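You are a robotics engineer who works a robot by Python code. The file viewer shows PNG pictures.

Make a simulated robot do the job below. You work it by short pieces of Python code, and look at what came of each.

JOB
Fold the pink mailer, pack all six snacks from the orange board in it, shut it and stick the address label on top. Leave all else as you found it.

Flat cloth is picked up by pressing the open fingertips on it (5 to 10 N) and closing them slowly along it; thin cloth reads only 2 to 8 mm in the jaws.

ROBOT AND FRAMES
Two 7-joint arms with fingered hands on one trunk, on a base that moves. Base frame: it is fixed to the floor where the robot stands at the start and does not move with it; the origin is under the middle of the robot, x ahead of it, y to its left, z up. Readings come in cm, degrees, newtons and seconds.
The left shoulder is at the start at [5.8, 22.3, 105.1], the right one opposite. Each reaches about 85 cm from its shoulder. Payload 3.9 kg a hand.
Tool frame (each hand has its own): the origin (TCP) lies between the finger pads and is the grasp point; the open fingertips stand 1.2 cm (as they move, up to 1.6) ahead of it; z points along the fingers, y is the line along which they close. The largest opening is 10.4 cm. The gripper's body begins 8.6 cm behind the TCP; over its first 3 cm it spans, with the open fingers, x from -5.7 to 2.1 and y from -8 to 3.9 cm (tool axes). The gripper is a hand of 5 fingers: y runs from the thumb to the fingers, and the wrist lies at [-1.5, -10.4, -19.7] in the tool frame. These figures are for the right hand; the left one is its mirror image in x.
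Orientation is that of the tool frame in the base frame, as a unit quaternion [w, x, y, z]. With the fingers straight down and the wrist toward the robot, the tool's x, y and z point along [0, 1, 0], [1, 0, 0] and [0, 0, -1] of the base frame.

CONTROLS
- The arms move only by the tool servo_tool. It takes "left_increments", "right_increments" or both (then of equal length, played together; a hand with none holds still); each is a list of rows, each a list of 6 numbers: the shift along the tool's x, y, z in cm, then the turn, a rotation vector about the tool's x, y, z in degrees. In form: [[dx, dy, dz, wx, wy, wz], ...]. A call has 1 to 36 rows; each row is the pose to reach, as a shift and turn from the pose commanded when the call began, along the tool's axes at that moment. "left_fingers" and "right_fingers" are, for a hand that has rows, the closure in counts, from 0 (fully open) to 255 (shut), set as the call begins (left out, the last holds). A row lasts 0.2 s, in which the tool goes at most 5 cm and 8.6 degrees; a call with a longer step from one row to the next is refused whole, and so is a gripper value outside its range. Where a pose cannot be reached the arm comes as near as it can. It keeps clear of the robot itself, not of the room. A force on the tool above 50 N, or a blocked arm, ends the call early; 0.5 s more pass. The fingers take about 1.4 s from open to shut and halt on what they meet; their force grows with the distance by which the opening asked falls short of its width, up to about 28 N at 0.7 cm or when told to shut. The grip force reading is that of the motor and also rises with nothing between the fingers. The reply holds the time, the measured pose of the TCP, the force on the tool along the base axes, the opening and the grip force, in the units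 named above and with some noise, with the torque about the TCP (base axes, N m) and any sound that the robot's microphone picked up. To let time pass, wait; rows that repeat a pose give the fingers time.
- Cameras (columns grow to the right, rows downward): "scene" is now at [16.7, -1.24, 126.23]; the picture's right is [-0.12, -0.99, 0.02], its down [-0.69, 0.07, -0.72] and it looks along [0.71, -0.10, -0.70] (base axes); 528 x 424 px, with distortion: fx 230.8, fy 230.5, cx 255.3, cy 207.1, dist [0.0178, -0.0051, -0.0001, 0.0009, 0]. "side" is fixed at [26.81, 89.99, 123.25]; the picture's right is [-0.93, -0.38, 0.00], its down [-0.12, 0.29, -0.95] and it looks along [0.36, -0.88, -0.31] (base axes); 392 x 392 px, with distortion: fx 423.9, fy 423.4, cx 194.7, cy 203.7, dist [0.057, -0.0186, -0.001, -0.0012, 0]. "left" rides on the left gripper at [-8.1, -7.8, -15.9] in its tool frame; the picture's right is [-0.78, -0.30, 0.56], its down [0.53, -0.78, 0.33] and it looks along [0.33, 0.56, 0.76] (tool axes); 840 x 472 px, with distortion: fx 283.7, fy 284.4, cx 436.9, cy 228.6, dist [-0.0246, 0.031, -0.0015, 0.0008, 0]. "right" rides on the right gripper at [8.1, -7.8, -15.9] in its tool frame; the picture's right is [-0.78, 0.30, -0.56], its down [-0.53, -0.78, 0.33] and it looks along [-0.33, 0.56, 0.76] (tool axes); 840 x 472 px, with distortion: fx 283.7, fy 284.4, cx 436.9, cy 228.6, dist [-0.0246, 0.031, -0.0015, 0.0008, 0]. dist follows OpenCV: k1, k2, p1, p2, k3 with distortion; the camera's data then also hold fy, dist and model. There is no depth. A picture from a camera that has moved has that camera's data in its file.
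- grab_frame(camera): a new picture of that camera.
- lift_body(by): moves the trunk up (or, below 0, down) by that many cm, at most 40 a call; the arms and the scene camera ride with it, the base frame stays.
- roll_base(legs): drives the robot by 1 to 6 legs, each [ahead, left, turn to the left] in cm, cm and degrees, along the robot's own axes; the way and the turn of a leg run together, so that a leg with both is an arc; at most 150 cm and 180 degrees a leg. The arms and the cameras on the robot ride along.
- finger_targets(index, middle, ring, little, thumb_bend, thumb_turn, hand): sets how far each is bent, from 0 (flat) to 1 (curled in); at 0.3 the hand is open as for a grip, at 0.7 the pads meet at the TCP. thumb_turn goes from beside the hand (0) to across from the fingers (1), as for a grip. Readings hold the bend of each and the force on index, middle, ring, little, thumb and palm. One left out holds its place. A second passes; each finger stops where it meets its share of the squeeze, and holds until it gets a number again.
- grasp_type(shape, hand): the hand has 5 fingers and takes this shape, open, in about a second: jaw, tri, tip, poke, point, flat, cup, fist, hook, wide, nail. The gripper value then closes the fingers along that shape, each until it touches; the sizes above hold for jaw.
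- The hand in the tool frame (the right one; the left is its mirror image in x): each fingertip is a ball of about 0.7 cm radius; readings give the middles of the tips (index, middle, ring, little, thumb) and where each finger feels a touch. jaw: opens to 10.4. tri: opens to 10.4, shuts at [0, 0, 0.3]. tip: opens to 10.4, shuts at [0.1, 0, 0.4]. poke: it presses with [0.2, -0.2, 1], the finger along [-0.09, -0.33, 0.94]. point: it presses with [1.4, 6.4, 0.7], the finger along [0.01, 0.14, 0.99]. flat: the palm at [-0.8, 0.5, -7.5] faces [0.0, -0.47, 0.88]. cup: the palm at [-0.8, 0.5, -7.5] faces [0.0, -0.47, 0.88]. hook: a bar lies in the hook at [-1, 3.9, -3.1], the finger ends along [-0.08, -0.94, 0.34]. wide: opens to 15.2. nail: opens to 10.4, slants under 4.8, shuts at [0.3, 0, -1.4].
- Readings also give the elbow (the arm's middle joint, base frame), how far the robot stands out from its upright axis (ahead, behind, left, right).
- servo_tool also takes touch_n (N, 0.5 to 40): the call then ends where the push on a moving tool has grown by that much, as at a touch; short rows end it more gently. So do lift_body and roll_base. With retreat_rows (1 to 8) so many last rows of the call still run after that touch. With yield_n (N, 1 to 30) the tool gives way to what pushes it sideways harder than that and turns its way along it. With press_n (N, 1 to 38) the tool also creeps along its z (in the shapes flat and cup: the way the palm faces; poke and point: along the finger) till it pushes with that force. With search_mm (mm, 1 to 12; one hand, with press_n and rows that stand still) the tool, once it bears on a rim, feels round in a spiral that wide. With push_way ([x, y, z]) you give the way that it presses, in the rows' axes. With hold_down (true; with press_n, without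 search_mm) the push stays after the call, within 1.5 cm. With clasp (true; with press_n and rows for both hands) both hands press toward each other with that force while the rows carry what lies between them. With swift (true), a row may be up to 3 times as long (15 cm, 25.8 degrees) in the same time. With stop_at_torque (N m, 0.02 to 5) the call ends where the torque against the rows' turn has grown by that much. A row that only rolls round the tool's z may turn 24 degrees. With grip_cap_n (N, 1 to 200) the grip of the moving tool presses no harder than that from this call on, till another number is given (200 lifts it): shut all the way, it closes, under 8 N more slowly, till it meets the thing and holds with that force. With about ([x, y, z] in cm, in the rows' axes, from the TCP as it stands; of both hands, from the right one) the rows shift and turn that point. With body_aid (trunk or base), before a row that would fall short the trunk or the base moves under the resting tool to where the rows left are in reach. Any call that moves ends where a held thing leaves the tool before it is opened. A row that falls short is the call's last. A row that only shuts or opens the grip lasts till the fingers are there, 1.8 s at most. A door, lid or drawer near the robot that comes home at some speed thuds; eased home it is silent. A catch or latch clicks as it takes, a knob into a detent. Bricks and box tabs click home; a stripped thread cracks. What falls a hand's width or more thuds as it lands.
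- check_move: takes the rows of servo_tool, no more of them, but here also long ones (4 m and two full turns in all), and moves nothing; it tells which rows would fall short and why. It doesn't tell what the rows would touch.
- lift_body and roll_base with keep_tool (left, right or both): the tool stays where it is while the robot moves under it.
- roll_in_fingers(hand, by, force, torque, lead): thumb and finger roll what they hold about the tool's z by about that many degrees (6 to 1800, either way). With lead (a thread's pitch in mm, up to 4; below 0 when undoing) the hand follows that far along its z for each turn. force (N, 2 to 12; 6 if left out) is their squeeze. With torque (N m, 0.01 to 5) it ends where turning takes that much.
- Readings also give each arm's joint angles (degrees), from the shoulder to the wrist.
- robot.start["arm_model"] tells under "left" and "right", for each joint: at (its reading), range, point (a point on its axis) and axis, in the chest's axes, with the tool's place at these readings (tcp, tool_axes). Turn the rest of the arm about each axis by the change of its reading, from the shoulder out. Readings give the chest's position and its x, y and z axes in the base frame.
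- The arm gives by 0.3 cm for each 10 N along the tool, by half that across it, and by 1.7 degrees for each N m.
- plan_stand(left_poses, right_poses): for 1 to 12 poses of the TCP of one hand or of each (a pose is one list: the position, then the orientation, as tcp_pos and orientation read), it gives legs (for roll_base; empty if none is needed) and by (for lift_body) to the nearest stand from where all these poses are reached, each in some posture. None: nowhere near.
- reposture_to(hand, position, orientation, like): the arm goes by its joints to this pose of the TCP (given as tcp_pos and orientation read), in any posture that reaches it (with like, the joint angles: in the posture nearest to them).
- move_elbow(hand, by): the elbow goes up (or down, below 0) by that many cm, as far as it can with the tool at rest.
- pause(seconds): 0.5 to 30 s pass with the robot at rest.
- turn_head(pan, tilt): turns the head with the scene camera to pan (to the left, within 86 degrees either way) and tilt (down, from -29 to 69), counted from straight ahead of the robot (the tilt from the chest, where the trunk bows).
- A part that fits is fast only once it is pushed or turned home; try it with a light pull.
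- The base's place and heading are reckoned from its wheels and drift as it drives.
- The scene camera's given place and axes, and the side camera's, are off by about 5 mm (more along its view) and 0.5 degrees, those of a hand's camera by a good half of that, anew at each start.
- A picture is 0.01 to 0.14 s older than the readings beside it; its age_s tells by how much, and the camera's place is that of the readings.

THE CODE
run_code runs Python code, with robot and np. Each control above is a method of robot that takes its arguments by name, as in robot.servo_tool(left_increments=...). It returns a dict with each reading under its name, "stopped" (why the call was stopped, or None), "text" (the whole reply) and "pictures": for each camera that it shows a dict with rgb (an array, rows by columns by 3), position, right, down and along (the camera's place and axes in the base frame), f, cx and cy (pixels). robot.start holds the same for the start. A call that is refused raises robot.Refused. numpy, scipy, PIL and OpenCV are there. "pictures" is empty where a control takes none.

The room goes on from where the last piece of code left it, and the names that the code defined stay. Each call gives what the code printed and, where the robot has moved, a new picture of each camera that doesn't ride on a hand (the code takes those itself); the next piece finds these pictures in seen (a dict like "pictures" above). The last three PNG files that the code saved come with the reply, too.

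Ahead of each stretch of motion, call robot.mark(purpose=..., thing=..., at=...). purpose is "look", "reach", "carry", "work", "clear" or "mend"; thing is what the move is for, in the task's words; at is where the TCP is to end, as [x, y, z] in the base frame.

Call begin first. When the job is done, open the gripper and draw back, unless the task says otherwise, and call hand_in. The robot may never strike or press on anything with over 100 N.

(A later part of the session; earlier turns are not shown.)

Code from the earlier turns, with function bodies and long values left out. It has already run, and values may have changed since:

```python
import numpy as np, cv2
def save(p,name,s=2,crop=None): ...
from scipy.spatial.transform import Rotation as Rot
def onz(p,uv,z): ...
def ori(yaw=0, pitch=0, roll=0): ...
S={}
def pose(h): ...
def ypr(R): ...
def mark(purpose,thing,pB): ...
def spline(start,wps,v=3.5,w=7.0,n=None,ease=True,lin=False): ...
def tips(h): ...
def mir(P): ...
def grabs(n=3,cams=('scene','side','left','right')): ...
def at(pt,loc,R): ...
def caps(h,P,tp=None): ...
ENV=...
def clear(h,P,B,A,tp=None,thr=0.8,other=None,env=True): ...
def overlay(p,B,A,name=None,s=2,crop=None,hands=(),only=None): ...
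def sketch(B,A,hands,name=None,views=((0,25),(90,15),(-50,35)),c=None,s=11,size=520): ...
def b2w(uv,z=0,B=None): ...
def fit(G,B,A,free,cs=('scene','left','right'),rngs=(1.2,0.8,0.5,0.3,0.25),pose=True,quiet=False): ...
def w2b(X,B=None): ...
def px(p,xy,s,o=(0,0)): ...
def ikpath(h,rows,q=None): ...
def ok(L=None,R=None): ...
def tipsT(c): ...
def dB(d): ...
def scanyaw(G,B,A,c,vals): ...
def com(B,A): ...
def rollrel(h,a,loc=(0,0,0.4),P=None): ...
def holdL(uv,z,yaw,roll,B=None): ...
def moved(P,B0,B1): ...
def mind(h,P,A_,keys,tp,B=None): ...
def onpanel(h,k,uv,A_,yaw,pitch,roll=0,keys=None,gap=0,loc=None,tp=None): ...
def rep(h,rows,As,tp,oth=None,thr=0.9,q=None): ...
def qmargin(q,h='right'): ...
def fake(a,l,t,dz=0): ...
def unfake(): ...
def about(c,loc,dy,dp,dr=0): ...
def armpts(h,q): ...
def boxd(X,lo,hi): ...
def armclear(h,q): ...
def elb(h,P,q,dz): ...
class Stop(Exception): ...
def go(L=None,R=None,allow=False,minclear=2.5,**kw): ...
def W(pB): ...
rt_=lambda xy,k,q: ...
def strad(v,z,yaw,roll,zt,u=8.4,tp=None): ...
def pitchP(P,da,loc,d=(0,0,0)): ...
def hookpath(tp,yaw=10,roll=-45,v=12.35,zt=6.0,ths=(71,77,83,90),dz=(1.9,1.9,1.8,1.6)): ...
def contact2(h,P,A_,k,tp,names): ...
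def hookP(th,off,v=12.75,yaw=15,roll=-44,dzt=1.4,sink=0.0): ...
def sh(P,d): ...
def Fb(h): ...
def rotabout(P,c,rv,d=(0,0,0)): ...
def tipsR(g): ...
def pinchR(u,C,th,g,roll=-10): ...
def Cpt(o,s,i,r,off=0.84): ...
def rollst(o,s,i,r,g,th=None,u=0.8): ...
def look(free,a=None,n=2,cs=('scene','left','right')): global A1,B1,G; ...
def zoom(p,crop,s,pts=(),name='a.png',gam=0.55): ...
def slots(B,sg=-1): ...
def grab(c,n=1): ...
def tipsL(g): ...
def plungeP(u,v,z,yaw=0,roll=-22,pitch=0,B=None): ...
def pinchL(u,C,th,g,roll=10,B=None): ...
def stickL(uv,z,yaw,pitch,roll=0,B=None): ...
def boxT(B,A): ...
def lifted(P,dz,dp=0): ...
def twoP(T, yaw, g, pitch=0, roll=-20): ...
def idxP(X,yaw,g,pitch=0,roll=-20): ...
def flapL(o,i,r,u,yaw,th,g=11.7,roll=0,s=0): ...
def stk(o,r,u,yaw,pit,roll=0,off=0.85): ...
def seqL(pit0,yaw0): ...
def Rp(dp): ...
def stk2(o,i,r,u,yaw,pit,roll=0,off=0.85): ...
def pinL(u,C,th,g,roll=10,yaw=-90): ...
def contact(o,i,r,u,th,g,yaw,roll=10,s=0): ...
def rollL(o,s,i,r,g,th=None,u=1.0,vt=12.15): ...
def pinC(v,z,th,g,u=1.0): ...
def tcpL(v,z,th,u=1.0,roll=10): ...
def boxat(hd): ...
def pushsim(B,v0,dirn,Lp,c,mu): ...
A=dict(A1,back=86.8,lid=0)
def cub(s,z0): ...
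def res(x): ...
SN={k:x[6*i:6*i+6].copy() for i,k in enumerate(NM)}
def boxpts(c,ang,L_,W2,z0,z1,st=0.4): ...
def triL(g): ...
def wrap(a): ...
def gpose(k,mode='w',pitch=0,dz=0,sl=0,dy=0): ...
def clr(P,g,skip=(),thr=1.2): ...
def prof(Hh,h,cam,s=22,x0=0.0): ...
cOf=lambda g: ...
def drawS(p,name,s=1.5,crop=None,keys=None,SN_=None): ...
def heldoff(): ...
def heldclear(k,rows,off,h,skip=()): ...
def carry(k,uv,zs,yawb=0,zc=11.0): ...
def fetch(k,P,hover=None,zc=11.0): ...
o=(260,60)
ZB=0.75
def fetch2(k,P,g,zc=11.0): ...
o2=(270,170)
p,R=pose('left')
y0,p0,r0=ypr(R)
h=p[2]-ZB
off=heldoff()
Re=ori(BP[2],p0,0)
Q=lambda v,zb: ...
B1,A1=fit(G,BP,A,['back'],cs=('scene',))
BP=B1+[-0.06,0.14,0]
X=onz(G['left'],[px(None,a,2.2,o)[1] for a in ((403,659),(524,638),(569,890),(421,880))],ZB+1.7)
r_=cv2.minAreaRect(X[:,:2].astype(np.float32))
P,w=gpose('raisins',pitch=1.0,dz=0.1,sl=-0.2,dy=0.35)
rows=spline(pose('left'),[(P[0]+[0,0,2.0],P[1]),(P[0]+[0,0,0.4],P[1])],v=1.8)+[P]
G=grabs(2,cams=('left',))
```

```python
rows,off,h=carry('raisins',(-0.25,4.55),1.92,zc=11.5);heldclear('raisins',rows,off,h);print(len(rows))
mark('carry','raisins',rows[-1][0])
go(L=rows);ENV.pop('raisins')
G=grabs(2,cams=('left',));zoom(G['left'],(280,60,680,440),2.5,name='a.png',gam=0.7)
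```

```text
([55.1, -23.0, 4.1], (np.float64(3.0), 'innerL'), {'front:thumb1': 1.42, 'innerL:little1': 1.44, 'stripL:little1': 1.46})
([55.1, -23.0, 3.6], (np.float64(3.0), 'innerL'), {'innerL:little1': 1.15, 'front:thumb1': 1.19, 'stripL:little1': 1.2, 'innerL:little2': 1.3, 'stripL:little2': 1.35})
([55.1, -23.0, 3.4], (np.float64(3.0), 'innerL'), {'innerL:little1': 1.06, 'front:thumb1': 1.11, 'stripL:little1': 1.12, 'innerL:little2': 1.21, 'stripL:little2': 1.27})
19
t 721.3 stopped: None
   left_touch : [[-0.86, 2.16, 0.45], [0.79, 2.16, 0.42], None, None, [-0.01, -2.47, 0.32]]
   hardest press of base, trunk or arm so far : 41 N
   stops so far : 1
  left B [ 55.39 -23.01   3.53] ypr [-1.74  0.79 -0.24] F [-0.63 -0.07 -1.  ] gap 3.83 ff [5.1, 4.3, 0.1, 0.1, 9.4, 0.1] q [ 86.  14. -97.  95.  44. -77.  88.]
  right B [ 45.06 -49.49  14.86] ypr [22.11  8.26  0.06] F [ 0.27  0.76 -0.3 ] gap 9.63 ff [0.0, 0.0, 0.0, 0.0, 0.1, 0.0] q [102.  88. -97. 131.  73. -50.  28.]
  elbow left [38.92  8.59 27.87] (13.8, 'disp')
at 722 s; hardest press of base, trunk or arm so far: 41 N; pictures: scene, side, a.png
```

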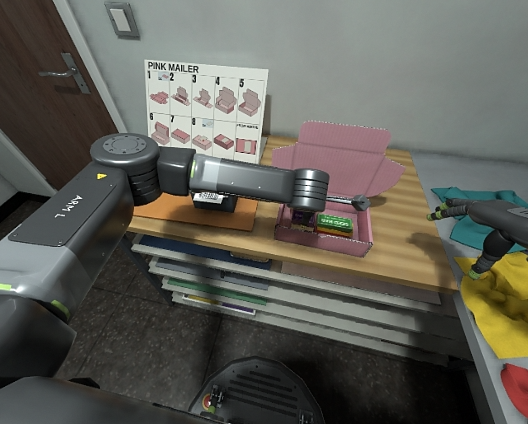

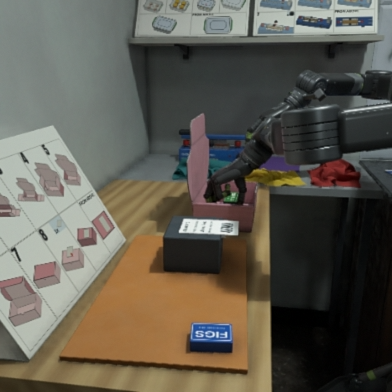

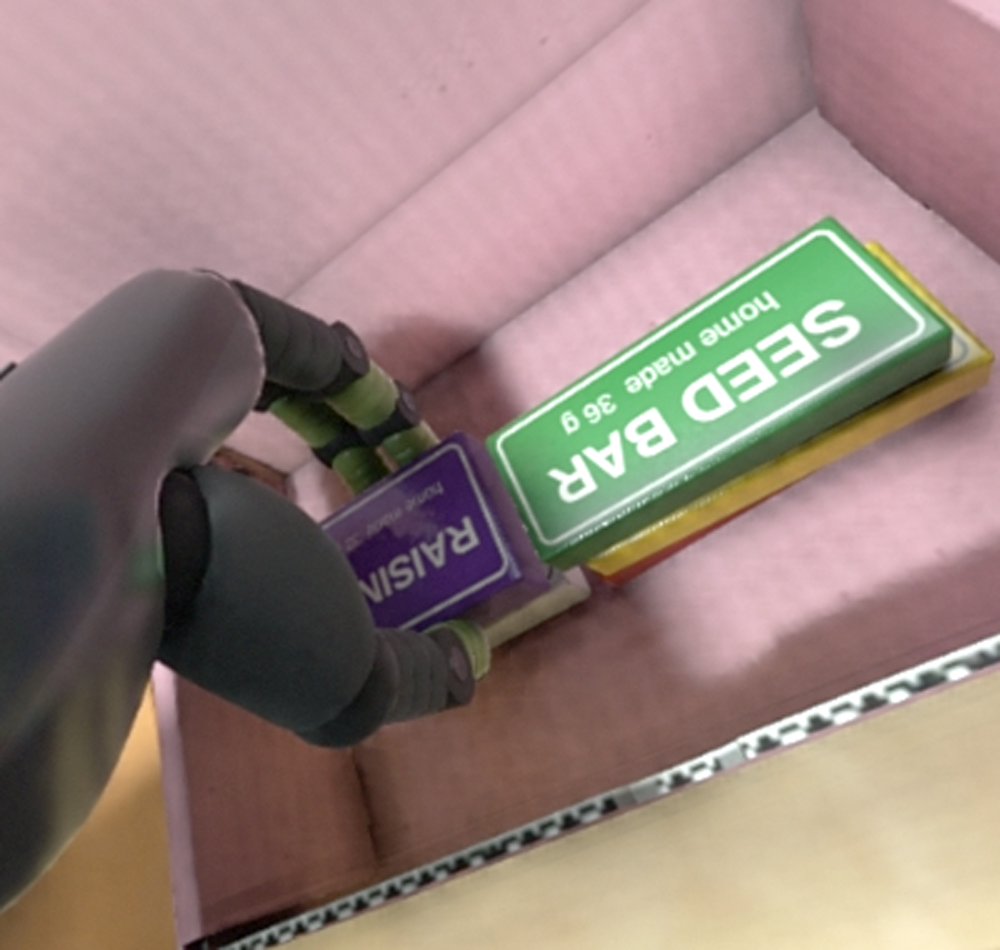

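```python
P,w=gpose('figs','l',pitch=1.0,dz=0.1,dy=0.15);g=8.9
p,R=pose('left');y0,p0,r0=ypr(R);p1=p-[0,0,0.25]
wp=[(p1+[-0.2,0,2.5],R),(p1+[-0.9,0.8,6.5],R),(np.array([53.8,-7,12.2]),ori(1,p0,0)),(np.array([52.8,19,11]),ori(5,1,0)),(P[0]+[0,0,3.5],P[1]),(P[0]+[0,0,0.5],P[1])]
rows=[(p1,R)]*4+spline((p1,R),wp,v=4.0)+[P]
for x in rows:
    c=clr(x,g,['base','figs'],1.3)
    if c: print(x[0].round(1),c)
mark('reach','figs',P[0])
go(L=rows,lf=cOf(g))
if max(S['left_finger forces'])<4: go(L=[pose('left')],lf=255,grip_cap_n=10)
print(S['left_fingertips'],tips('left')[[0,1,4]])
G=grabs(2,cams=('left','scene'));drawS(G['left'],'a.png',2.2,(260,60,840,472),keys=('figs',));save(G['scene'],'b.png',8,(270,170,390,260))
```

```text
[ 55.4 -23.    3.3] {'front:thumb1': 0.85, 'lid:middle1': 0.95, 'innerL:little1': 1.01, 'back:middle1': 1.03, 'stripL:little1': 1.07, 'lid:middle2': 1.1, 'innerL:little2': 1.16}
[ 55.4 -23.    3.3] {'front:thumb1': 0.85, 'lid:middle1': 0.95, 'innerL:little1': 1.01, 'back:middle1': 1.03, 'stripL:little1': 1.07, 'lid:middle2': 1.1, 'innerL:little2': 1.16}
[ 55.4 -23.    3.3] {'front:thumb1': 0.85, 'lid:middle1': 0.95, 'innerL:little1': 1.01, 'back:middle1': 1.03, 'stripL:little1': 1.07, 'lid:middle2': 1.1, 'innerL:little2': 1.16}
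[ 55.4 -23.    3.3] {'front:thumb1': 0.85, 'lid:middle1': 0.95, 'innerL:little1': 1.01, 'back:middle1': 1.03, 'stripL:little1': 1.07, 'lid:middle2': 1.1, 'innerL:little2': 1.16}
[ 55.2 -23.    5.3] {'lid:middle1': 1.2}
t 729.1 stopped: None
   hardest press of base, trunk or arm so far : 41 N
   stops so far : 1
  left B [52.39 29.52  2.13] ypr [7.34 1.33 0.1 ] F [ 0.   0.  -0.6] gap 7.53 ff [0.1, 0.0, 0.0, 0.1, 0.0, 0.1] q [ 79.  82. -93.  96.  65. -39.  34.]
  right B [ 45.03 -49.35  14.99] ypr [22.11  8.31 -0.04] F [ 0.2  -0.04 -0.2 ] gap 9.63 ff [0.0, 0.0, 0.0, 0.0, 0.0, 0.0] q [102.  88. -97. 131.  73. -50.  28.]
  elbow left [12.59 34.87 30.18] (16.5, 'bench')
t 731.1 stopped: None
   left_mean force : [-0.21, 0.02, -0.08]
   left_touch : [[-0.88, 2.92, 0.48], [0.91, 2.91, 0.44], None, None, [0.03, -3.04, 0.35]]
   right_mean force : [-0.26, 0.05, 0.12]
   hardest press of base, trunk or arm so far : 41 N
   stops so far : 1
  left B [52.39 29.52  2.14] ypr [7.34 1.33 0.1 ] F [ 0.4 -0.5 -0.3] gap 5.68 ff [1.3, 1.8, 0.2, 0.1, 3.3, 0.0] q [ 79.  82. -93.  96.  65. -39.  34.]
  right B [ 45.03 -49.36  15.  ] ypr [22.11  8.31 -0.04] F [0.11 0.49 0.1 ] gap 9.63 ff [0.0, 0.1, 0.0, 0.1, 0.0, 0.1] q [102.  88. -97. 131.  73. -50.  28.]
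  elbow left [12.59 34.87 30.18] (16.5, 'bench')
[[-0.93, 3.36, 0.42], [0.84, 3.39, 0.44], [2.47, -0.73, -5.58], [3.6, -0.76, -6.22], [0.02, -3.74, 0.28]] [[55.85 29.03  1.8 ]
 [55.65 30.79  1.78]
 [48.68 29.06  1.77]]
at 733 s; hardest press of base, trunk or arm so far: 41 N; pictures: scene, side, a.png, b.png
```

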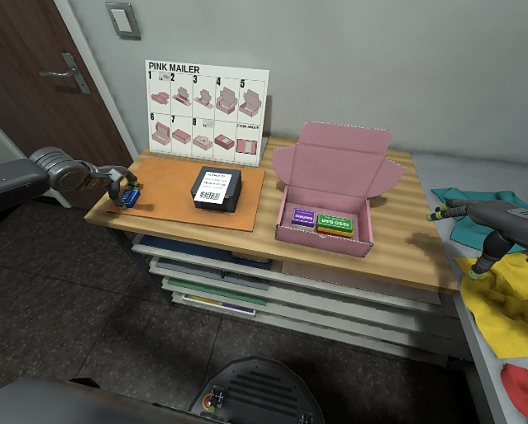

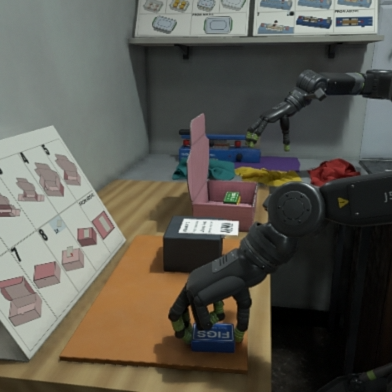

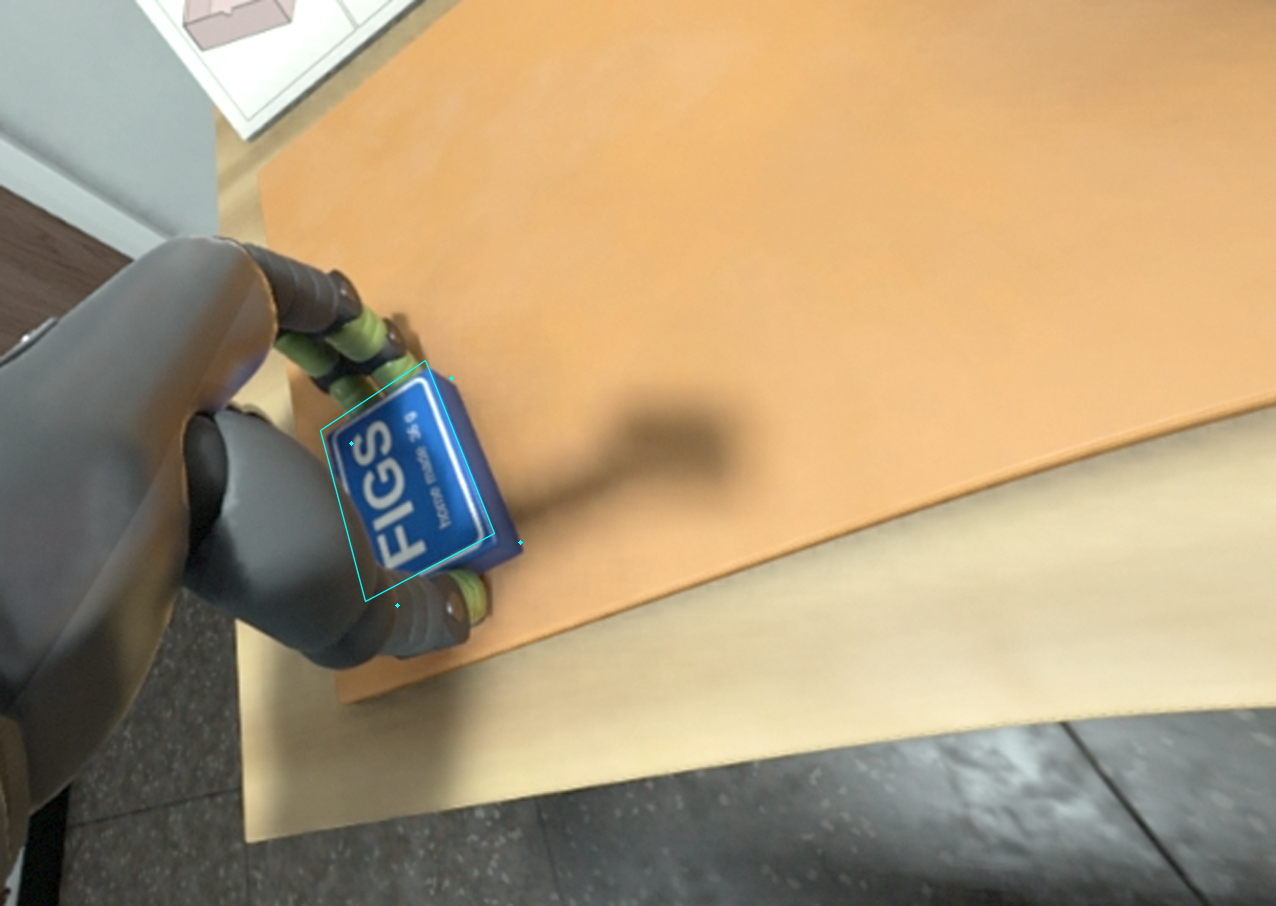

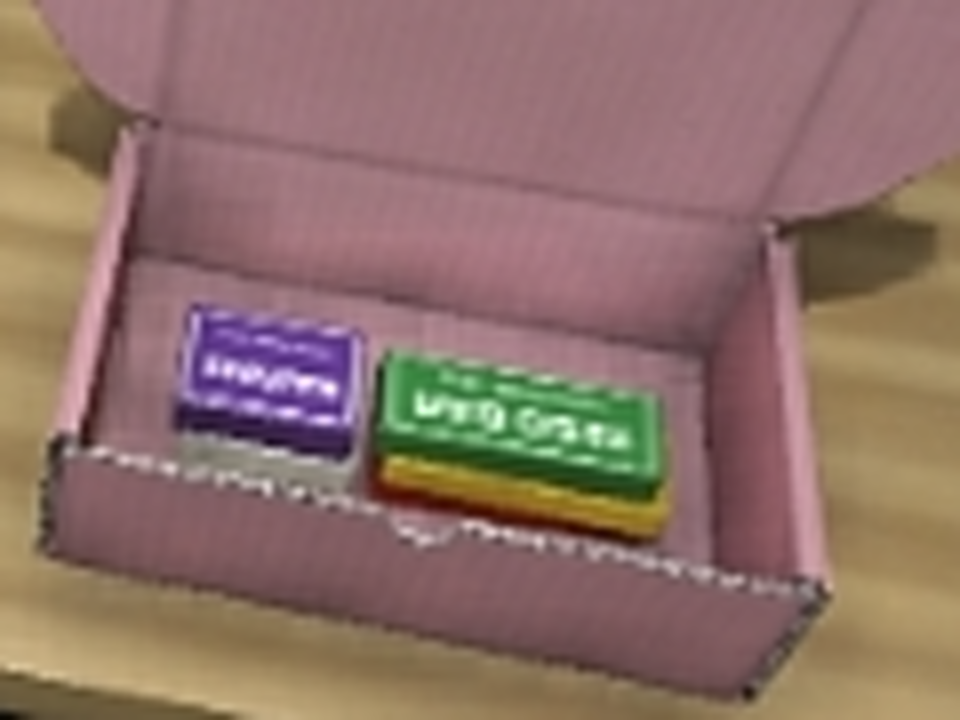

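```python
HM='l'
rows,off,h=carry('figs',(-0.2,4.6),3.45,zc=11.5);heldclear('figs',rows,off,h);print(len(rows))
mark('carry','figs',rows[-1][0])
go(L=rows);ENV.pop('figs')
G=grabs(2);zoom(G['left'],(280,60,680,440),2.5,name='a.png',gam=0.7)
```

```text
19
t 738.5 stopped: None
   left_touch : [[-0.87, 2.81, 0.39], [0.9, 2.91, 0.46], None, None, [-0.05, -3.22, 0.28]]
   hardest press of base, trunk or arm so far : 41 N
   stops so far : 1
  left B [ 55.21 -22.88   5.23] ypr [-1.65  1.4   0.11] F [-0.72  0.47  3.1 ] gap 5.33 ff [4.5, 5.4, 0.1, 0.1, 10.5, 0.0] q [ 83.  14. -92.  96.  42. -81.  85.]
  right B [ 44.94 -49.53  14.91] ypr [22.11  8.26  0.06] F [ 0.49 -0.11  0.  ] gap 9.63 ff [0.0, 0.1, 0.0, 0.0, 0.0, 0.0] q [102.  88. -97. 131.  72. -50.  28.]
  elbow left [38.42  8.56 26.86] (14.3, 'disp')
at 742 s; hardest press of base, trunk or arm so far: 41 N; pictures: scene, side, a.png
```

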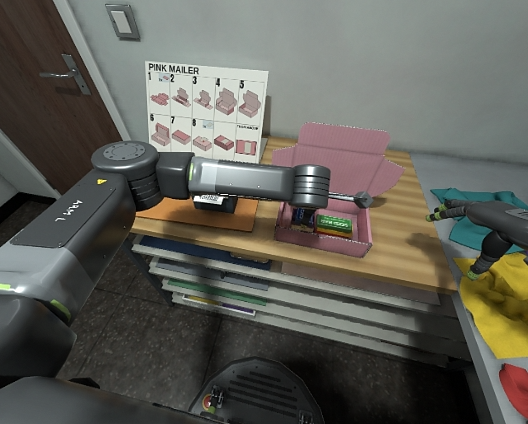

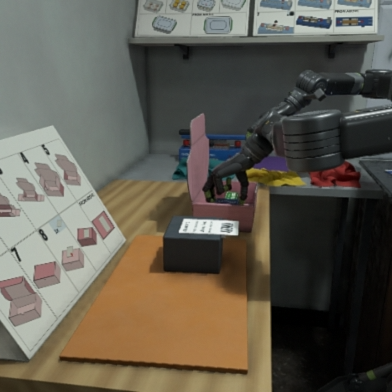

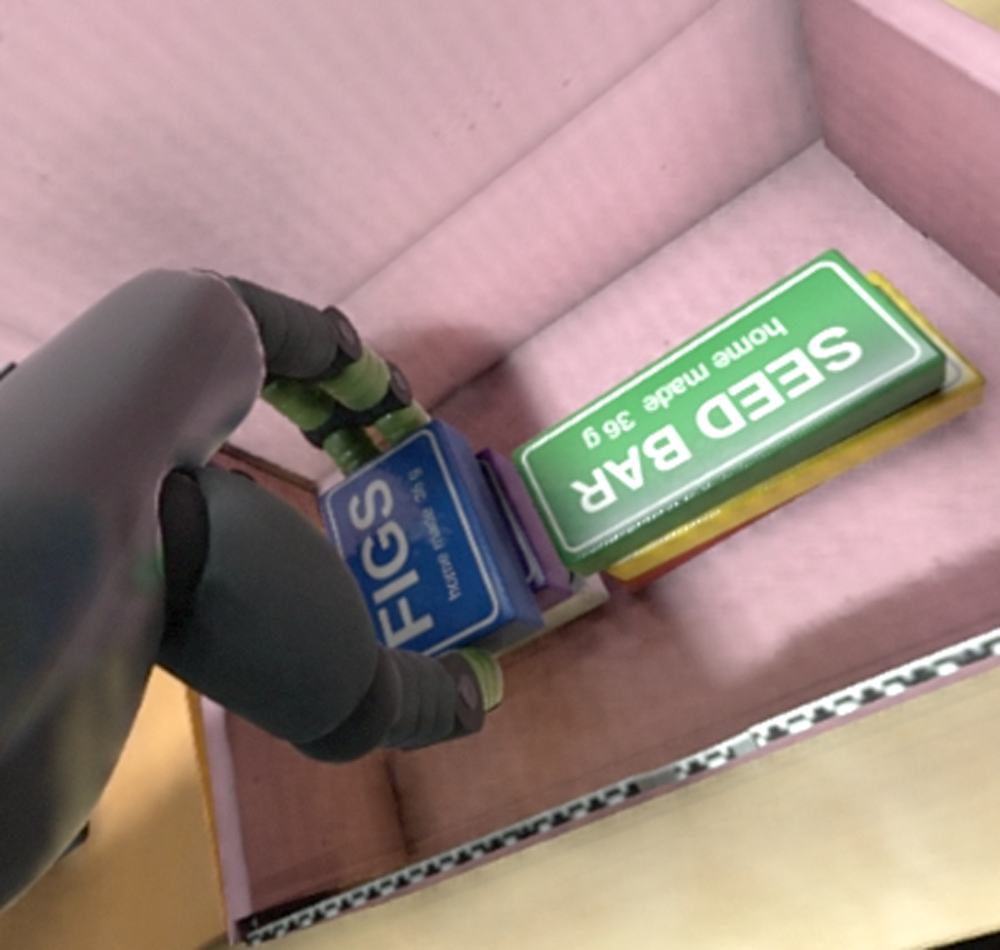

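```python
B1,A1=fit(G,BP,A,['back','front','lid'],cs=('scene','left'))
ENV['stackL']=boxpts(b2w((-0.1,4.6))[:2],BP[2],6.0,6.0,0.2,5.6);ENV['stackR']=boxpts(b2w((-0.3,-3.6))[:2],BP[2],3.8,9.6,0.2,4.0)
def tri_(h,g): return triL(g)*np.array([1 if h=='left' else -1,1,1])
def onpanel(k,uv,A_,off=0.0,B=None):
    T=boxT(BP if B is None else B,A_)[k];return T[:3,:3]@np.array([uv[0],uv[1],-0.125+off])+T[:3,3]
def tuckP(phi,pitch,r=4.0,v=1.0,A_=None,g=1.7):
    a=dict(A if A_ is None else A_,tuck=phi);X=onpanel('tuck',(27.434+r,v),a);return at(X,[0,0,0.35],ori(BP[2],pitch,0)),a
def dustP(h,th,al,yaw,roll,rot=None,w=3.6,aa=9.7,A_=None,pitch=0,dz=0):
    sg=1 if h=='left' else -1;a=dict(A if A_ is None else A_,dustL=th,dustR=th);a['lid']=al+90-a['back']
    X=onpanel('dustL' if sg>0 else 'dustR',(13.618+aa,sg*(10.201+w)),a)+[0,0,dz]
    Rb=Rot.from_euler('z',BP[2],degrees=True).as_matrix();Rl=Rot.from_euler('y',-(al if rot is None else rot),degrees=True).as_matrix()
    return at(X,[0,0,0.35],Rb@Rl@ori(sg*yaw,pitch,-sg*roll)),a
q=None;P0=pose('left')
for P,a in [((P0[0]+[0,-3,24],ori(BP[2],8,0)),A)]+[tuckP(*x) for x in ((0,12),(10,35),(45,62),(80,66),(115,66))]:
    o_=ikpath('left',spline(P0,[P],ease=False),q);q=o_[-1][0];P0=P
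    print(w2b(P[0]).round(1),np.round(q),round(o_[-1][1],1),armclear('left',q),clear('left',P,BP,a,tp=triL(1.9),thr=1.0))
At=dict(A,tuck=62)
for roll in (35,48):
    qs={'left':q,'right':None};Ps={'left':P0,'right':pose('right')}
    for st_ in ((0,-3.3,5,roll,0),(20,-3.3,35,roll,0),(55,-2,55,roll,0),(95,-1,62,roll,0),(95,25,62,roll,20),(95,45,62,roll,38)):
        PP={h:dustP(h,*st_,A_=At) for h in qs};out=[]
        for h in qs:
            o_=ikpath(h,spline(Ps[h],[PP[h][0]],ease=False),qs[h]);qs[h]=o_[-1][0];Ps[h]=PP[h][0];out+=[np.round(qs[h]).astype(int).tolist(),round(o_[-1][1],1),armclear(h,qs[h])]
        print(st_,out);print('     ',clear('left',PP['left'][0],BP,PP['left'][1],tp=triL(1.9),thr=1.0,other=caps('right',PP['right'][0],tri_('right',1.9))))
```

```text
fit [ 55.37 -27.66  -1.63] {'back': 87.8, 'front': 91.7, 'lid': -0.6} [('scene', 228, 228, 0.99), ('left', 213, 220, 0.77)] med 0.24
[ 0.   1.7 29.2] [107.   8. -80.  91.  60. -94.  78.] 0.0 (26.9, 'disp') {}
[ 8.6  1.  24.7] [102.   5. -86.  77.  52. -80.  72.] 0.0 (24.0, 'disp') {'tuck:thumb2': -0.04, 'tuck:index2': 0.09, 'tuck:middle2': 0.09}
[ 7.8  1.  24.6] [101.   8. -95.  95.  26. -83.  93.] 0.0 (23.1, 'disp') {'tuck:thumb2': -0.13, 'tuck:index2': 0.05, 'tuck:middle2': 0.06}
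[ 5.4  1.  23.6] [  96.    6. -109.  102.   -8.  -97.  108.] 0.0 (18.6, 'disp') {'tuck:thumb2': -0.08, 'tuck:index2': 0.09, 'tuck:middle2': 0.09}
[ 4.1  1.  21.5] [  92.    5. -112.  102.  -15. -101.  110.] 0.0 (15.8, 'bench') {'tuck:thumb2': -0.03, 'tuck:index2': 0.05, 'tuck:middle2': 0.05}
[ 4.2  1.  19.1] [  89.    5. -113.  100.  -18. -101.  111.] 0.0 (13.5, 'bench') {'tuck:thumb2': -0.73, 'tuck:index2': -0.3, 'tuck:middle2': -0.3}
(0, -3.3, 5, 35, 0) [[93, 39, -92, 93, 68, -43, 79], np.float64(0.0), (17.7, 'disp'), [94, 58, -93, 94, 85, -39, 58], np.float64(0.0), (11.2, 'shelf')]
      {'dustL:thumb2': -0.03, 'dustL:middle2': 0.08, 'dustL:index2': 0.15}
(20, -3.3, 35, 35, 0) [[93, 33, -91, 104, 43, -72, 124], np.float64(0.0), (18.5, 'disp'), [95, 57, -93, 110, 47, -62, 115], np.float64(0.0), (11.6, 'shelf')]
      {'dustL:middle2': -0.08, 'dustL:thumb2': -0.03, 'dustL:index2': 0.23}
(55, -2, 55, 35, 0) [[92, 23, -90, 104, 40, -95, 144], np.float64(0.0), (19.3, 'disp'), [94, 48, -92, 115, 41, -86, 138], np.float64(0.0), (14.3, 'shelf')]
      {'dustL:thumb2': -0.02, 'dustL:index2': 0.09, 'dustL:middle2': 0.12}
(95, -1, 62, 35, 0) [[91, 16, -89, 101, 41, -104, 151], np.float64(0.0), (18.3, 'disp'), [93, 42, -91, 115, 41, -97, 147], np.float64(0.0), (17.0, 'shelf')]
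      {'dustL:index2': -0.45, 'dustL:thumb2': -0.18, 'dustL:middle2': 0.3}
(95, 25, 62, 35, 20) [[83, 16, -99, 114, 15, -112, 166], np.float64(0.0), (14.5, 'disp'), [82, 44, -98, 129, 9, -104, 162], np.float64(0.0), (17.7, 'grey')]
      {'dustL:index2': -0.45, 'dustL:thumb2': -0.17, 'dustL:middle2': 0.3}
(95, 45, 62, 35, 38) [[61, 17, -96, 112, -27, -114, 159], np.float64(0.0), (10.4, 'disp'), [65, 43, -101, 126, -26, -108, 167], np.float64(0.0), (10.5, 'grey')]
      {'dustL:index2': -0.43, 'dustL:thumb2': -0.17, 'dustL:middle2': 0.31}
(0, -3.3, 5, 48, 0) [[96, 42, -101, 93, 73, -25, 84], np.float64(0.0), (14.4, 'disp'), [90, 62, -93, 92, 101, -28, 47], np.float64(0.0), (11.4, 'shelf')]
      {'dustL:thumb2': -0.03, 'dustL:middle2': 0.11, 'dustL:index2': 0.14}
(20, -3.3, 35, 48, 0) [[87, 38, -89, 109, 30, -64, 135], np.float64(0.0), (15.5, 'disp'), [88, 62, -91, 114, 36, -50, 126], np.float64(0.0), (11.6, 'shelf')]
      {'dustL:thumb2': -0.03, 'dustL:middle2': 0.01, 'dustL:index2': 0.22}
(55, -2, 55, 48, 0) [[83, 27, -86, 111, 24, -93, 151], np.float64(0.0), (16.8, 'disp'), [84, 53, -87, 121, 26, -81, 147], np.float64(0.0), (14.8, 'shelf')]
      {'dustL:thumb2': -0.02, 'dustL:index2': 0.11, 'dustL:middle2': 0.12}
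(95, -1, 62, 48, 0) [[82, 19, -85, 108, 23, -104, 155], np.float64(0.0), (14.6, 'disp'), [83, 46, -86, 121, 25, -95, 153], np.float64(0.0), (17.8, 'shelf')]
      {'dustL:index2': -0.38, 'dustL:thumb2': -0.19, 'dustL:middle2': 0.22}
(95, 25, 62, 48, 20) [[71, 20, -94, 116, -9, -110, 164], np.float64(0.0), (11.3, 'disp'), [67, 47, -92, 130, -12, -99, 164], np.float64(0.0), (12.6, 'grey')]
      {'dustL:index2': -0.38, 'dustL:thumb2': -0.18, 'dustL:middle2': 0.22}
(95, 45, 62, 48, 38) [[56, 19, -98, 109, -42, -107, 167], np.float64(0.0), (10.3, 'bench'), [49, 45, -91, 122, -46, -98, 171], np.float64(0.0), (5.8, 'grey')]
      {'dustL:index2': -0.39, 'dustL:thumb2': -0.18, 'dustL:middle2': 0.23}
at 742 s; hardest press of base, trunk or arm so far: 41 N; pictures: none, as the robot has not moved
```

```python
CP=list(S['chest position']);CA=[list(x) for x in S['chest axes']]
def simD(seq,At,verbose=True):
    qs={'left':q,'right':None};Ps={'left':tuckP(115,66)[0],'right':pose('right')}
    for st_ in seq:
        PP={h:dustP(h,*st_,A_=At) for h in qs};out=[]
        for h in qs:
            o_=ikpath(h,spline(Ps[h],[PP[h][0]],ease=False),qs[h]);qs[h]=o_[-1][0];Ps[h]=PP[h][0];out+=[np.round(qs[h]).astype(int).tolist(),float(round(o_[-1][1],1)),armclear(h,qs[h])]
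        print(st_,out);print('     ',clear('left',PP['left'][0],BP,PP['left'][1],tp=triL(2.0),thr=1.6,other=caps('right',PP['right'][0],tri_('right',2.0))))
seq=((0,-3.3,5,38,0),(45,-2,52,38,0),(95,-1,52,38,0),(95,25,50,38,12),(95,42,48,38,22))
simD(seq,At)
fake(-8,0,0);simD(seq[2:]+((95,42,62,38,30),),At);unfake()
P={h:dustP(h,95,25,50,38,12,A_=At) for h in ('left','right')}
sketch(BP,P['left'][1],[caps(h,P[h][0],tri_(h,2.0)) for h in P],'a.png',views=((0,20),(90,10),(0,80)),c=[52,-27.5,18])
```

```text
(0, -3.3, 5, 38, 0) [[93, 40, -93, 93, 69, -39, 80], 0.0, (17.0, 'disp'), [94, 59, -93, 94, 88, -37, 56], 0.0, (11.2, 'shelf')]
      {'dustL:thumb2': 0.02, 'dustL:middle2': 0.14, 'dustL:index2': 0.2}
(45, -2, 52, 38, 0) [[91, 26, -90, 106, 37, -91, 143], 0.0, (18.8, 'disp'), [92, 52, -92, 116, 38, -81, 137], 0.0, (13.6, 'shelf')]
      {'dustL:thumb2': 0.03, 'dustL:middle2': 0.1, 'dustL:index2': 0.22}
(95, -1, 52, 38, 0) [[90, 22, -89, 106, 37, -94, 146], 0.0, (18.4, 'disp'), [92, 48, -91, 119, 38, -86, 140], 0.0, (14.9, 'shelf')]
      {'dustL:index2': -0.62, 'dustL:thumb2': -0.37, 'dustL:middle2': 0.32, 'dustL:thumb1': 1.07}
(95, 25, 50, 38, 12) [[84, 24, -96, 119, 17, -100, 155], 0.0, (16.1, 'disp'), [83, 52, -95, 131, 14, -88, 150], 0.0, (15.7, 'shelf')]
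      {'dustL:index2': -0.62, 'dustL:thumb2': -0.41, 'dustL:middle2': 0.31, 'dustL:thumb1': 1.17, 'tuck:thumb1': 1.39, 'lid:index2': 1.54}
(95, 42, 48, 38, 22) [[77, 24, -102, 121, -3, -102, 158], 0.0, (13.6, 'disp'), [72, 54, -99, 133, -9, -89, 155], 0.0, (15.1, 'grey')]
      {'dustL:index2': -0.74, 'dustL:thumb2': -0.44, 'dustL:middle2': 0.31, 'tuck:thumb1': 0.74, 'dustL:thumb1': 1.32, 'lid:index2': 1.44}
(95, -1, 52, 38, 0) [[76, 15, -69, 88, 23, -91, 123], 0.0, (18.2, 'disp'), [88, 41, -85, 100, 37, -79, 130], 0.0, (18.4, 'shelf')]
      {'dustL:index2': -0.62, 'dustL:thumb2': -0.37, 'dustL:middle2': 0.32, 'dustL:thumb1': 1.07}
(95, 25, 50, 38, 12) [[69, 21, -75, 103, 7, -90, 133], 0.0, (17.4, 'disp'), [80, 47, -88, 114, 16, -78, 143], 0.0, (17.5, 'grey')]
      {'dustL:index2': -0.62, 'dustL:thumb2': -0.41, 'dustL:middle2': 0.31, 'dustL:thumb1': 1.17, 'tuck:thumb1': 1.39, 'lid:index2': 1.54}
(95, 42, 48, 38, 22) [[62, 24, -80, 107, -10, -86, 140], 0.0, (16.6, 'bench'), [71, 49, -90, 118, -5, -77, 150], 0.0, (14.1, 'grey')]
      {'dustL:index2': -0.74, 'dustL:thumb2': -0.44, 'dustL:middle2': 0.31, 'tuck:thumb1': 0.74, 'dustL:thumb1': 1.32, 'lid:index2': 1.44}
(95, 42, 62, 38, 30) [[55, 16, -77, 101, -25, -96, 147], 0.0, (14.6, 'bench'), [61, 41, -83, 114, -17, -92, 158], 0.0, (9.1, 'grey')]
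      {'dustL:index2': -0.38, 'dustL:thumb2': -0.12, 'dustL:middle2': 0.34, 'tuck:thumb1': 1.17, 'dustL:thumb1': 1.28}
at 742 s; hardest press of base, trunk or arm so far: 41 N; pictures: a.png
```

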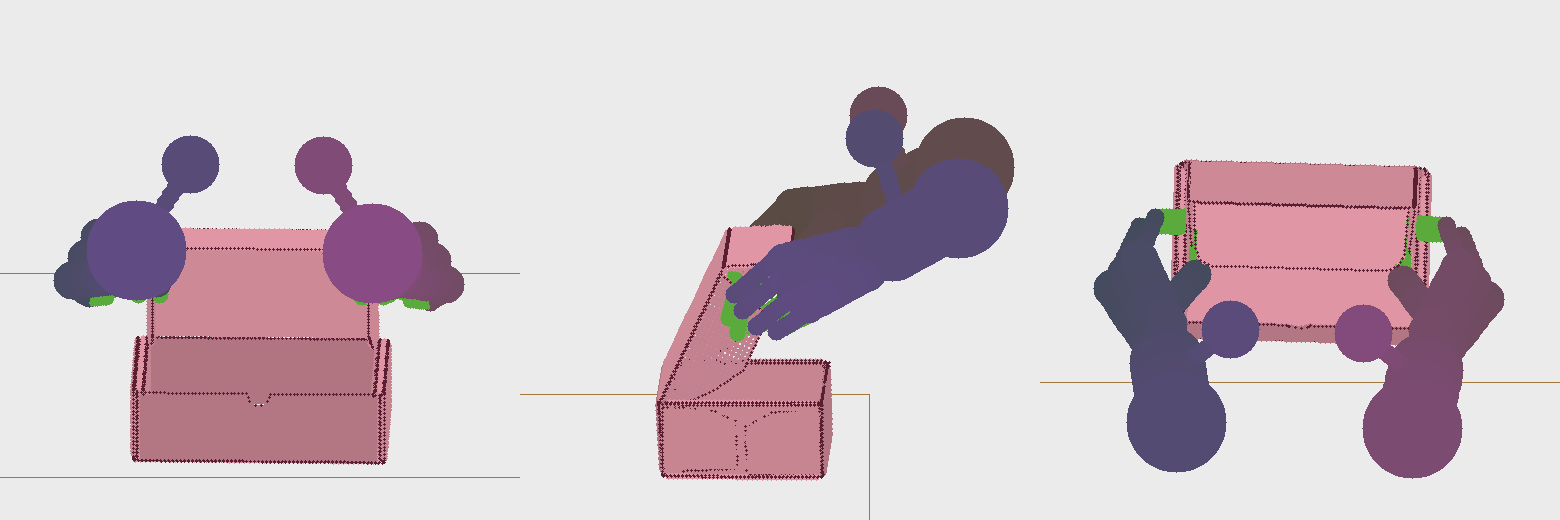

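```python
BP=np.array([55.25,-27.58,-1.6]);A=dict(A,back=87,lid=0,front=91.5,dustL=3,dustR=1,tuck=0)
p,R=pose('left')
Pt,_=tuckP(0,12,r=4.2)
wp=[(p+[-0.2,0,3.0],R),(b2w((-1.2,3.6),14),ori(BP[2],3,0)),(b2w((-0.6,2.0),24.5),ori(BP[2],7,0)),(b2w((3.2,1.2),28.6),ori(BP[2],10,0)),(Pt[0]+[-0.6,0,3.2],Pt[1])]
rows=[(p,R)]+spline((p,R),wp,v=4.0)
for x in rows:
    c=clr(x,8.7,['base','stackL'],1.3)
    if c: print(x[0].round(1),c)
mark('reach','tuck flap of the pink mailer',Pt[0])
go(L=rows,lf=cOf(8.7))
look(['back','front','lid','tuck','dustL','dustR'],n=3)
overlay(G['left'],B1,A1,'a.png',s=1.5);save(G['scene'],'b.png',6,(260,100,420,270))
```

```text
t 747.8 stopped: None
   hardest press of base, trunk or arm so far : 41 N
   stops so far : 1
  left B [ 63.34 -26.88  27.6 ] ypr [-1.6  11.58  0.04] F [ 0.13 -0.34 -0.3 ] gap 7.26 ff [0.0, 0.0, 0.1, 0.1, 0.1, 0.0] q [103.   4. -80.  76.  52. -85.  69.]
  right B [ 44.98 -49.53  14.88] ypr [22.11  8.26  0.06] F [0.55 0.19 0.5 ] gap 9.63 ff [0.1, 0.1, 0.0, 0.1, 0.1, 0.0] q [102.  88. -97. 131.  72. -50.  28.]
  elbow left [38.54  2.97 38.33] (24.2, 'disp')
fit [ 55.04 -27.62  -1.58] {'back': 85.6, 'front': 92.5, 'lid': 2.4, 'tuck': -4.6, 'dustL': 0.8, 'dustR': -0.9} [('scene', 361, 362, 0.98), ('left', 221, 228, 0.9), ('right', 278, 278, 0.98)] med 0.2
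L [[12.59, 0.09, 28.11], [4.03, 0.92, 26.41]] [0.0, 0.0, 0.1, 0.1, 0.1, 0.0] [ 0.14 -0.33 -0.3 ]
R [[-4.32, -19.23, 15.41], [-3.68, -20.81, 15.32], [-14.75, -24.53, 13.88]] [0.1, 0.1, 0.0, 0.1, 0.1, 0.0] [0.55 0.2  0.5 ] [[0.64, 5.9, 0.32], [-1.06, 5.84, 0.4], [-2.73, 5.88, -0.03], [-4.31, 5.75, -1.89], [-0.02, -5.88, 0.16]]
at 754 s; hardest press of base, trunk or arm so far: 41 N; pictures: scene, side, a.png, b.png
```

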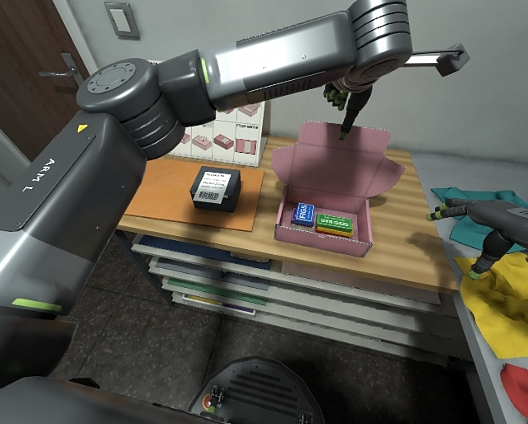

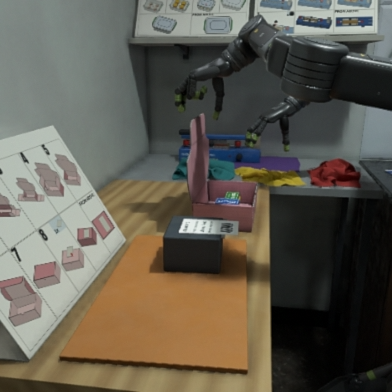

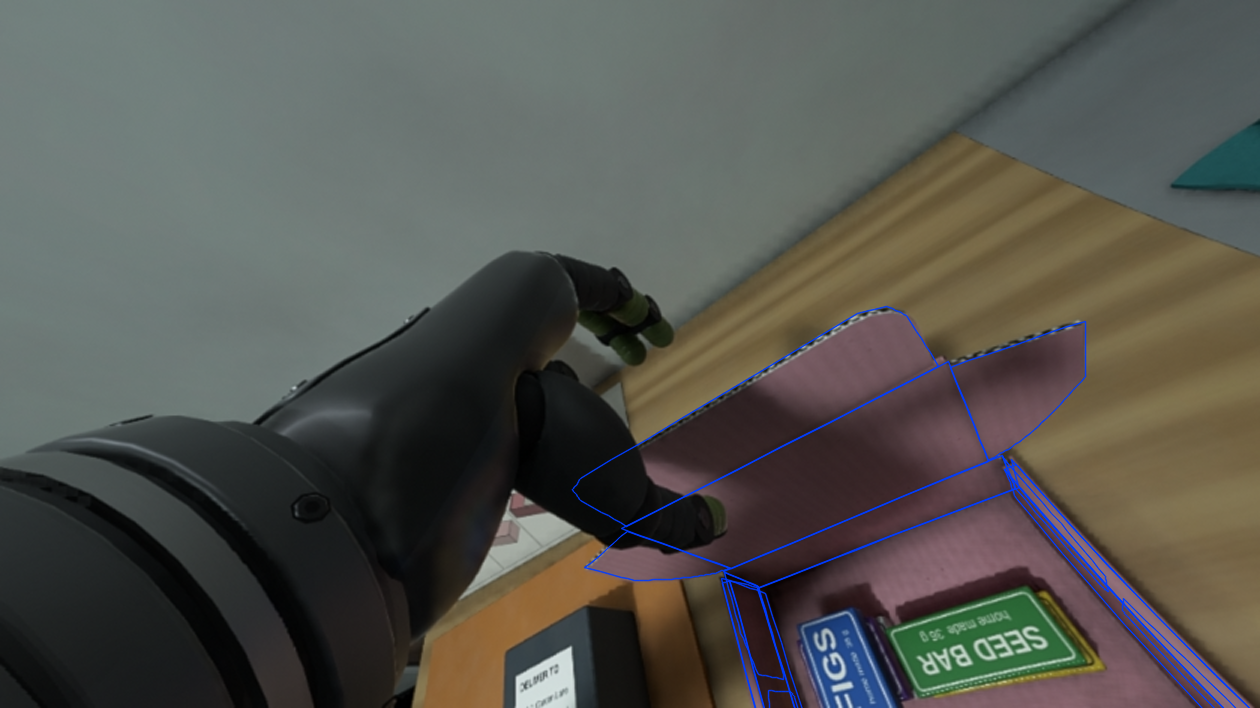

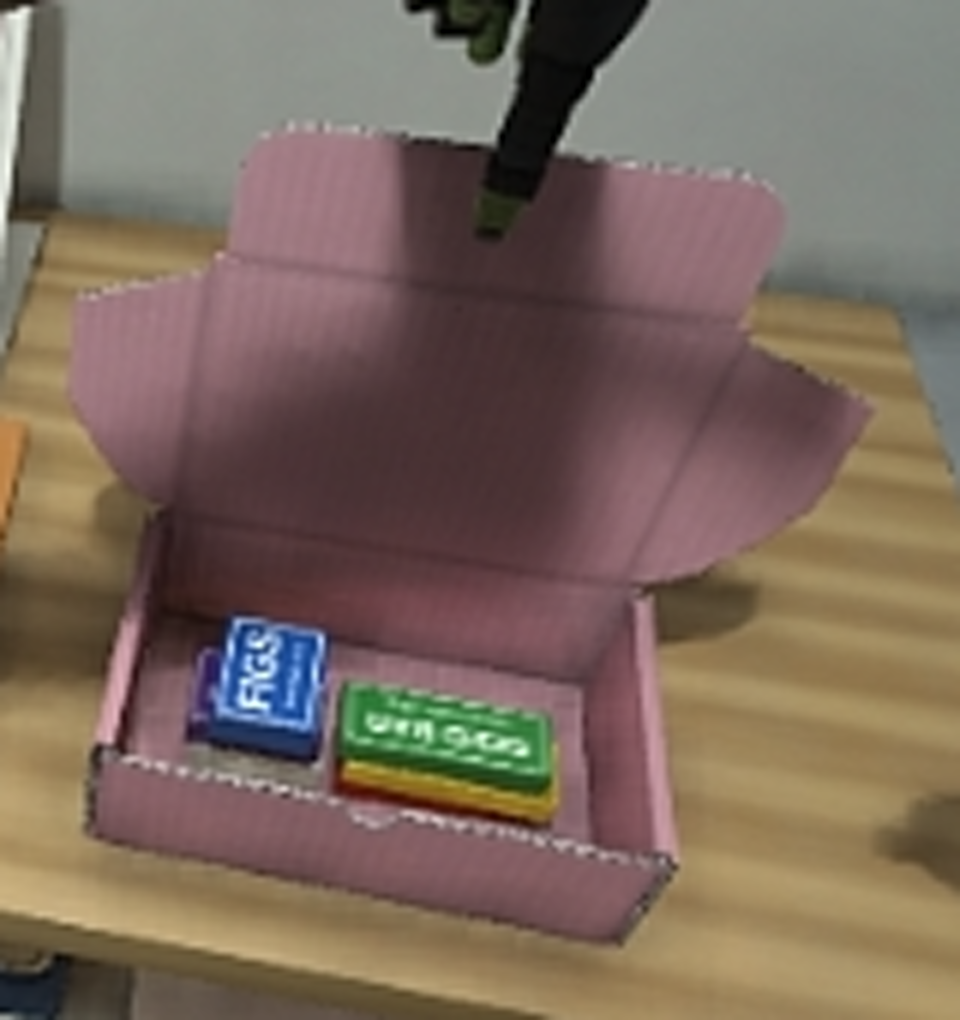

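```python
BP,A=fit(G,B1,dict(A1,back=86.6,lid=0,tuck=0,dustL=1,dustR=0,front=91.5),['back'])
Pt,_=tuckP(0,14,r=4.0);print(w2b(Pt[0]))
rows=spline(pose('left'),[Pt],n=4)
go(L=rows,lf=200)
go(L=[pose('left')],lf=255,grip_cap_n=28)
print(S['left_fingertips'],w2b(tips('left'))[[0,1,4]])
prog=[(1,20),(4,27),(9,34),(17,41),(27,48),(38,55),(49,61),(58,65)]
rows=[tuckP(f,pt)[0] for f,pt in prog]
mark('work','tuck flap of the pink mailer',rows[-1][0])
go(L=rows,allow=True)
look(['back','lid','tuck'],dict(A,tuck=50))
overlay(G['right'],B1,A1,'a.png',s=1.5);save(G['side'],'b.png',5,(140,40,300,240))
```

```text
fit [ 55.04 -27.63  -1.58] {'back': 86.5} [('scene', 354, 354, 0.99), ('left', 218, 227, 0.9), ('right', 273, 275, 0.97)] med 0.2
[ 8.7   1.   24.64]
t 757.4 stopped: None
   hardest press of base, trunk or arm so far : 41 N
   stops so far : 1
  left B [ 63.7  -26.95  24.72] ypr [-1.61 14.09 -0.28] F [0.31 0.03 0.1 ] gap 2.79 ff [0.0, 0.0, 0.0, 0.0, 0.0, 0.0] q [100.   5. -82.  79.  47. -83.  72.]
  right B [ 44.99 -49.53  14.88] ypr [22.11  8.26  0.06] F [ 0.17 -0.14  0.  ] gap 9.63 ff [0.1, 0.0, 0.1, 0.0, 0.0, 0.1] q [102.  88. -97. 131.  72. -50.  28.]
  elbow left [39.07  3.81 36.36] (22.3, 'disp')
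t 760.2 stopped: None
   left_mean force : [-0.26, 0.01, 0.03]
   left_touch : [[-0.92, 0.23, 0.15], [0.85, 0.14, 0.29], None, None, [0.01, -0.21, 0.33]]
   right_mean force : [0.0, -0.06, -0.13]
   hardest press of base, trunk or arm so far : 41 N
   stops so far : 1
  left B [ 63.61 -26.84  24.76] ypr [-1.6  14.02 -0.19] F [-0.83 -0.53 -0.9 ] gap 0.01 ff [11.6, 13.1, 0.0, 0.0, 25.0, 0.0] q [100.   5. -82.  80.  47. -83.  72.]
  right B [ 44.99 -49.53  14.88] ypr [22.11  8.26  0.06] F [ 0.09  0.39 -0.1 ] gap 9.63 ff [0.1, 0.1, 0.0, 0.0, 0.0, 0.0] q [102.  88. -97. 131.  72. -50.  28.]
  elbow left [38.84  3.72 36.19] (22.4, 'disp')
[[-0.82, 0.49, 0.26], [0.8, 0.51, 0.3], [2.54, -0.7, -6.41], [3.67, -0.72, -6.92], [0.0, -0.66, 0.19]] [[ 9.08  0.2  24.63]
 [ 9.11  1.82 24.59]
 [ 7.95  1.02 24.42]]
t 763.0 stopped: None
   left_touch : [[-0.87, 0.22, 0.01], [0.81, 0.26, 0.25], None, None, [-0.09, -0.13, 0.41]]
   hardest press of base, trunk or arm so far : 41 N
   stops so far : 1
  left B [ 59.93 -26.69  23.42] ypr [-1.48 65.26 -0.18] F [-1.92  1.04  5.2 ] gap 0.01 ff [16.5, 15.0, 0.0, 0.1, 28.9, 0.0] q [  93.    6. -109.  103.  -14.  -99.  107.]
  right B [ 44.9  -49.5   14.92] ypr [22.11  8.26  0.06] F [-0.93  0.41  0.2 ] gap 9.63 ff [0.1, 0.0, 0.0, 0.0, 0.1, 0.1] q [102.  88. -97. 131.  72. -50.  28.]
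  elbow left [39.44  4.51 31.71] (17.5, 'disp')
fit [ 55.33 -27.64  -1.06] {'back': 78.5, 'lid': 17.3, 'tuck': 31.8} [('scene', 135, 136, 0.85), ('left', 72, 74, 0.85), ('right', 239, 265, 0.67)] med 0.34
L [[5.27, -0.02, 23.91], [4.58, 0.88, 22.88]] [16.5, 15.0, 0.0, 0.1, 28.9, 0.0] [-1.95  0.99  5.2 ]
R [[-4.86, -19.15, 15.45], [-4.24, -20.74, 15.36], [-15.34, -24.36, 13.92]] [0.1, 0.0, 0.0, 0.0, 0.1, 0.1] [-0.94  0.38  0.2 ] [[0.64, 5.9, 0.32], [-1.06, 5.84, 0.4], [-2.73, 5.88, -0.03], [-4.31, 5.75, -1.89], [-0.02, -5.88, 0.16]]
at 767 s; hardest press of base, trunk or arm so far: 41 N; pictures: scene, side, a.png, b.png
```

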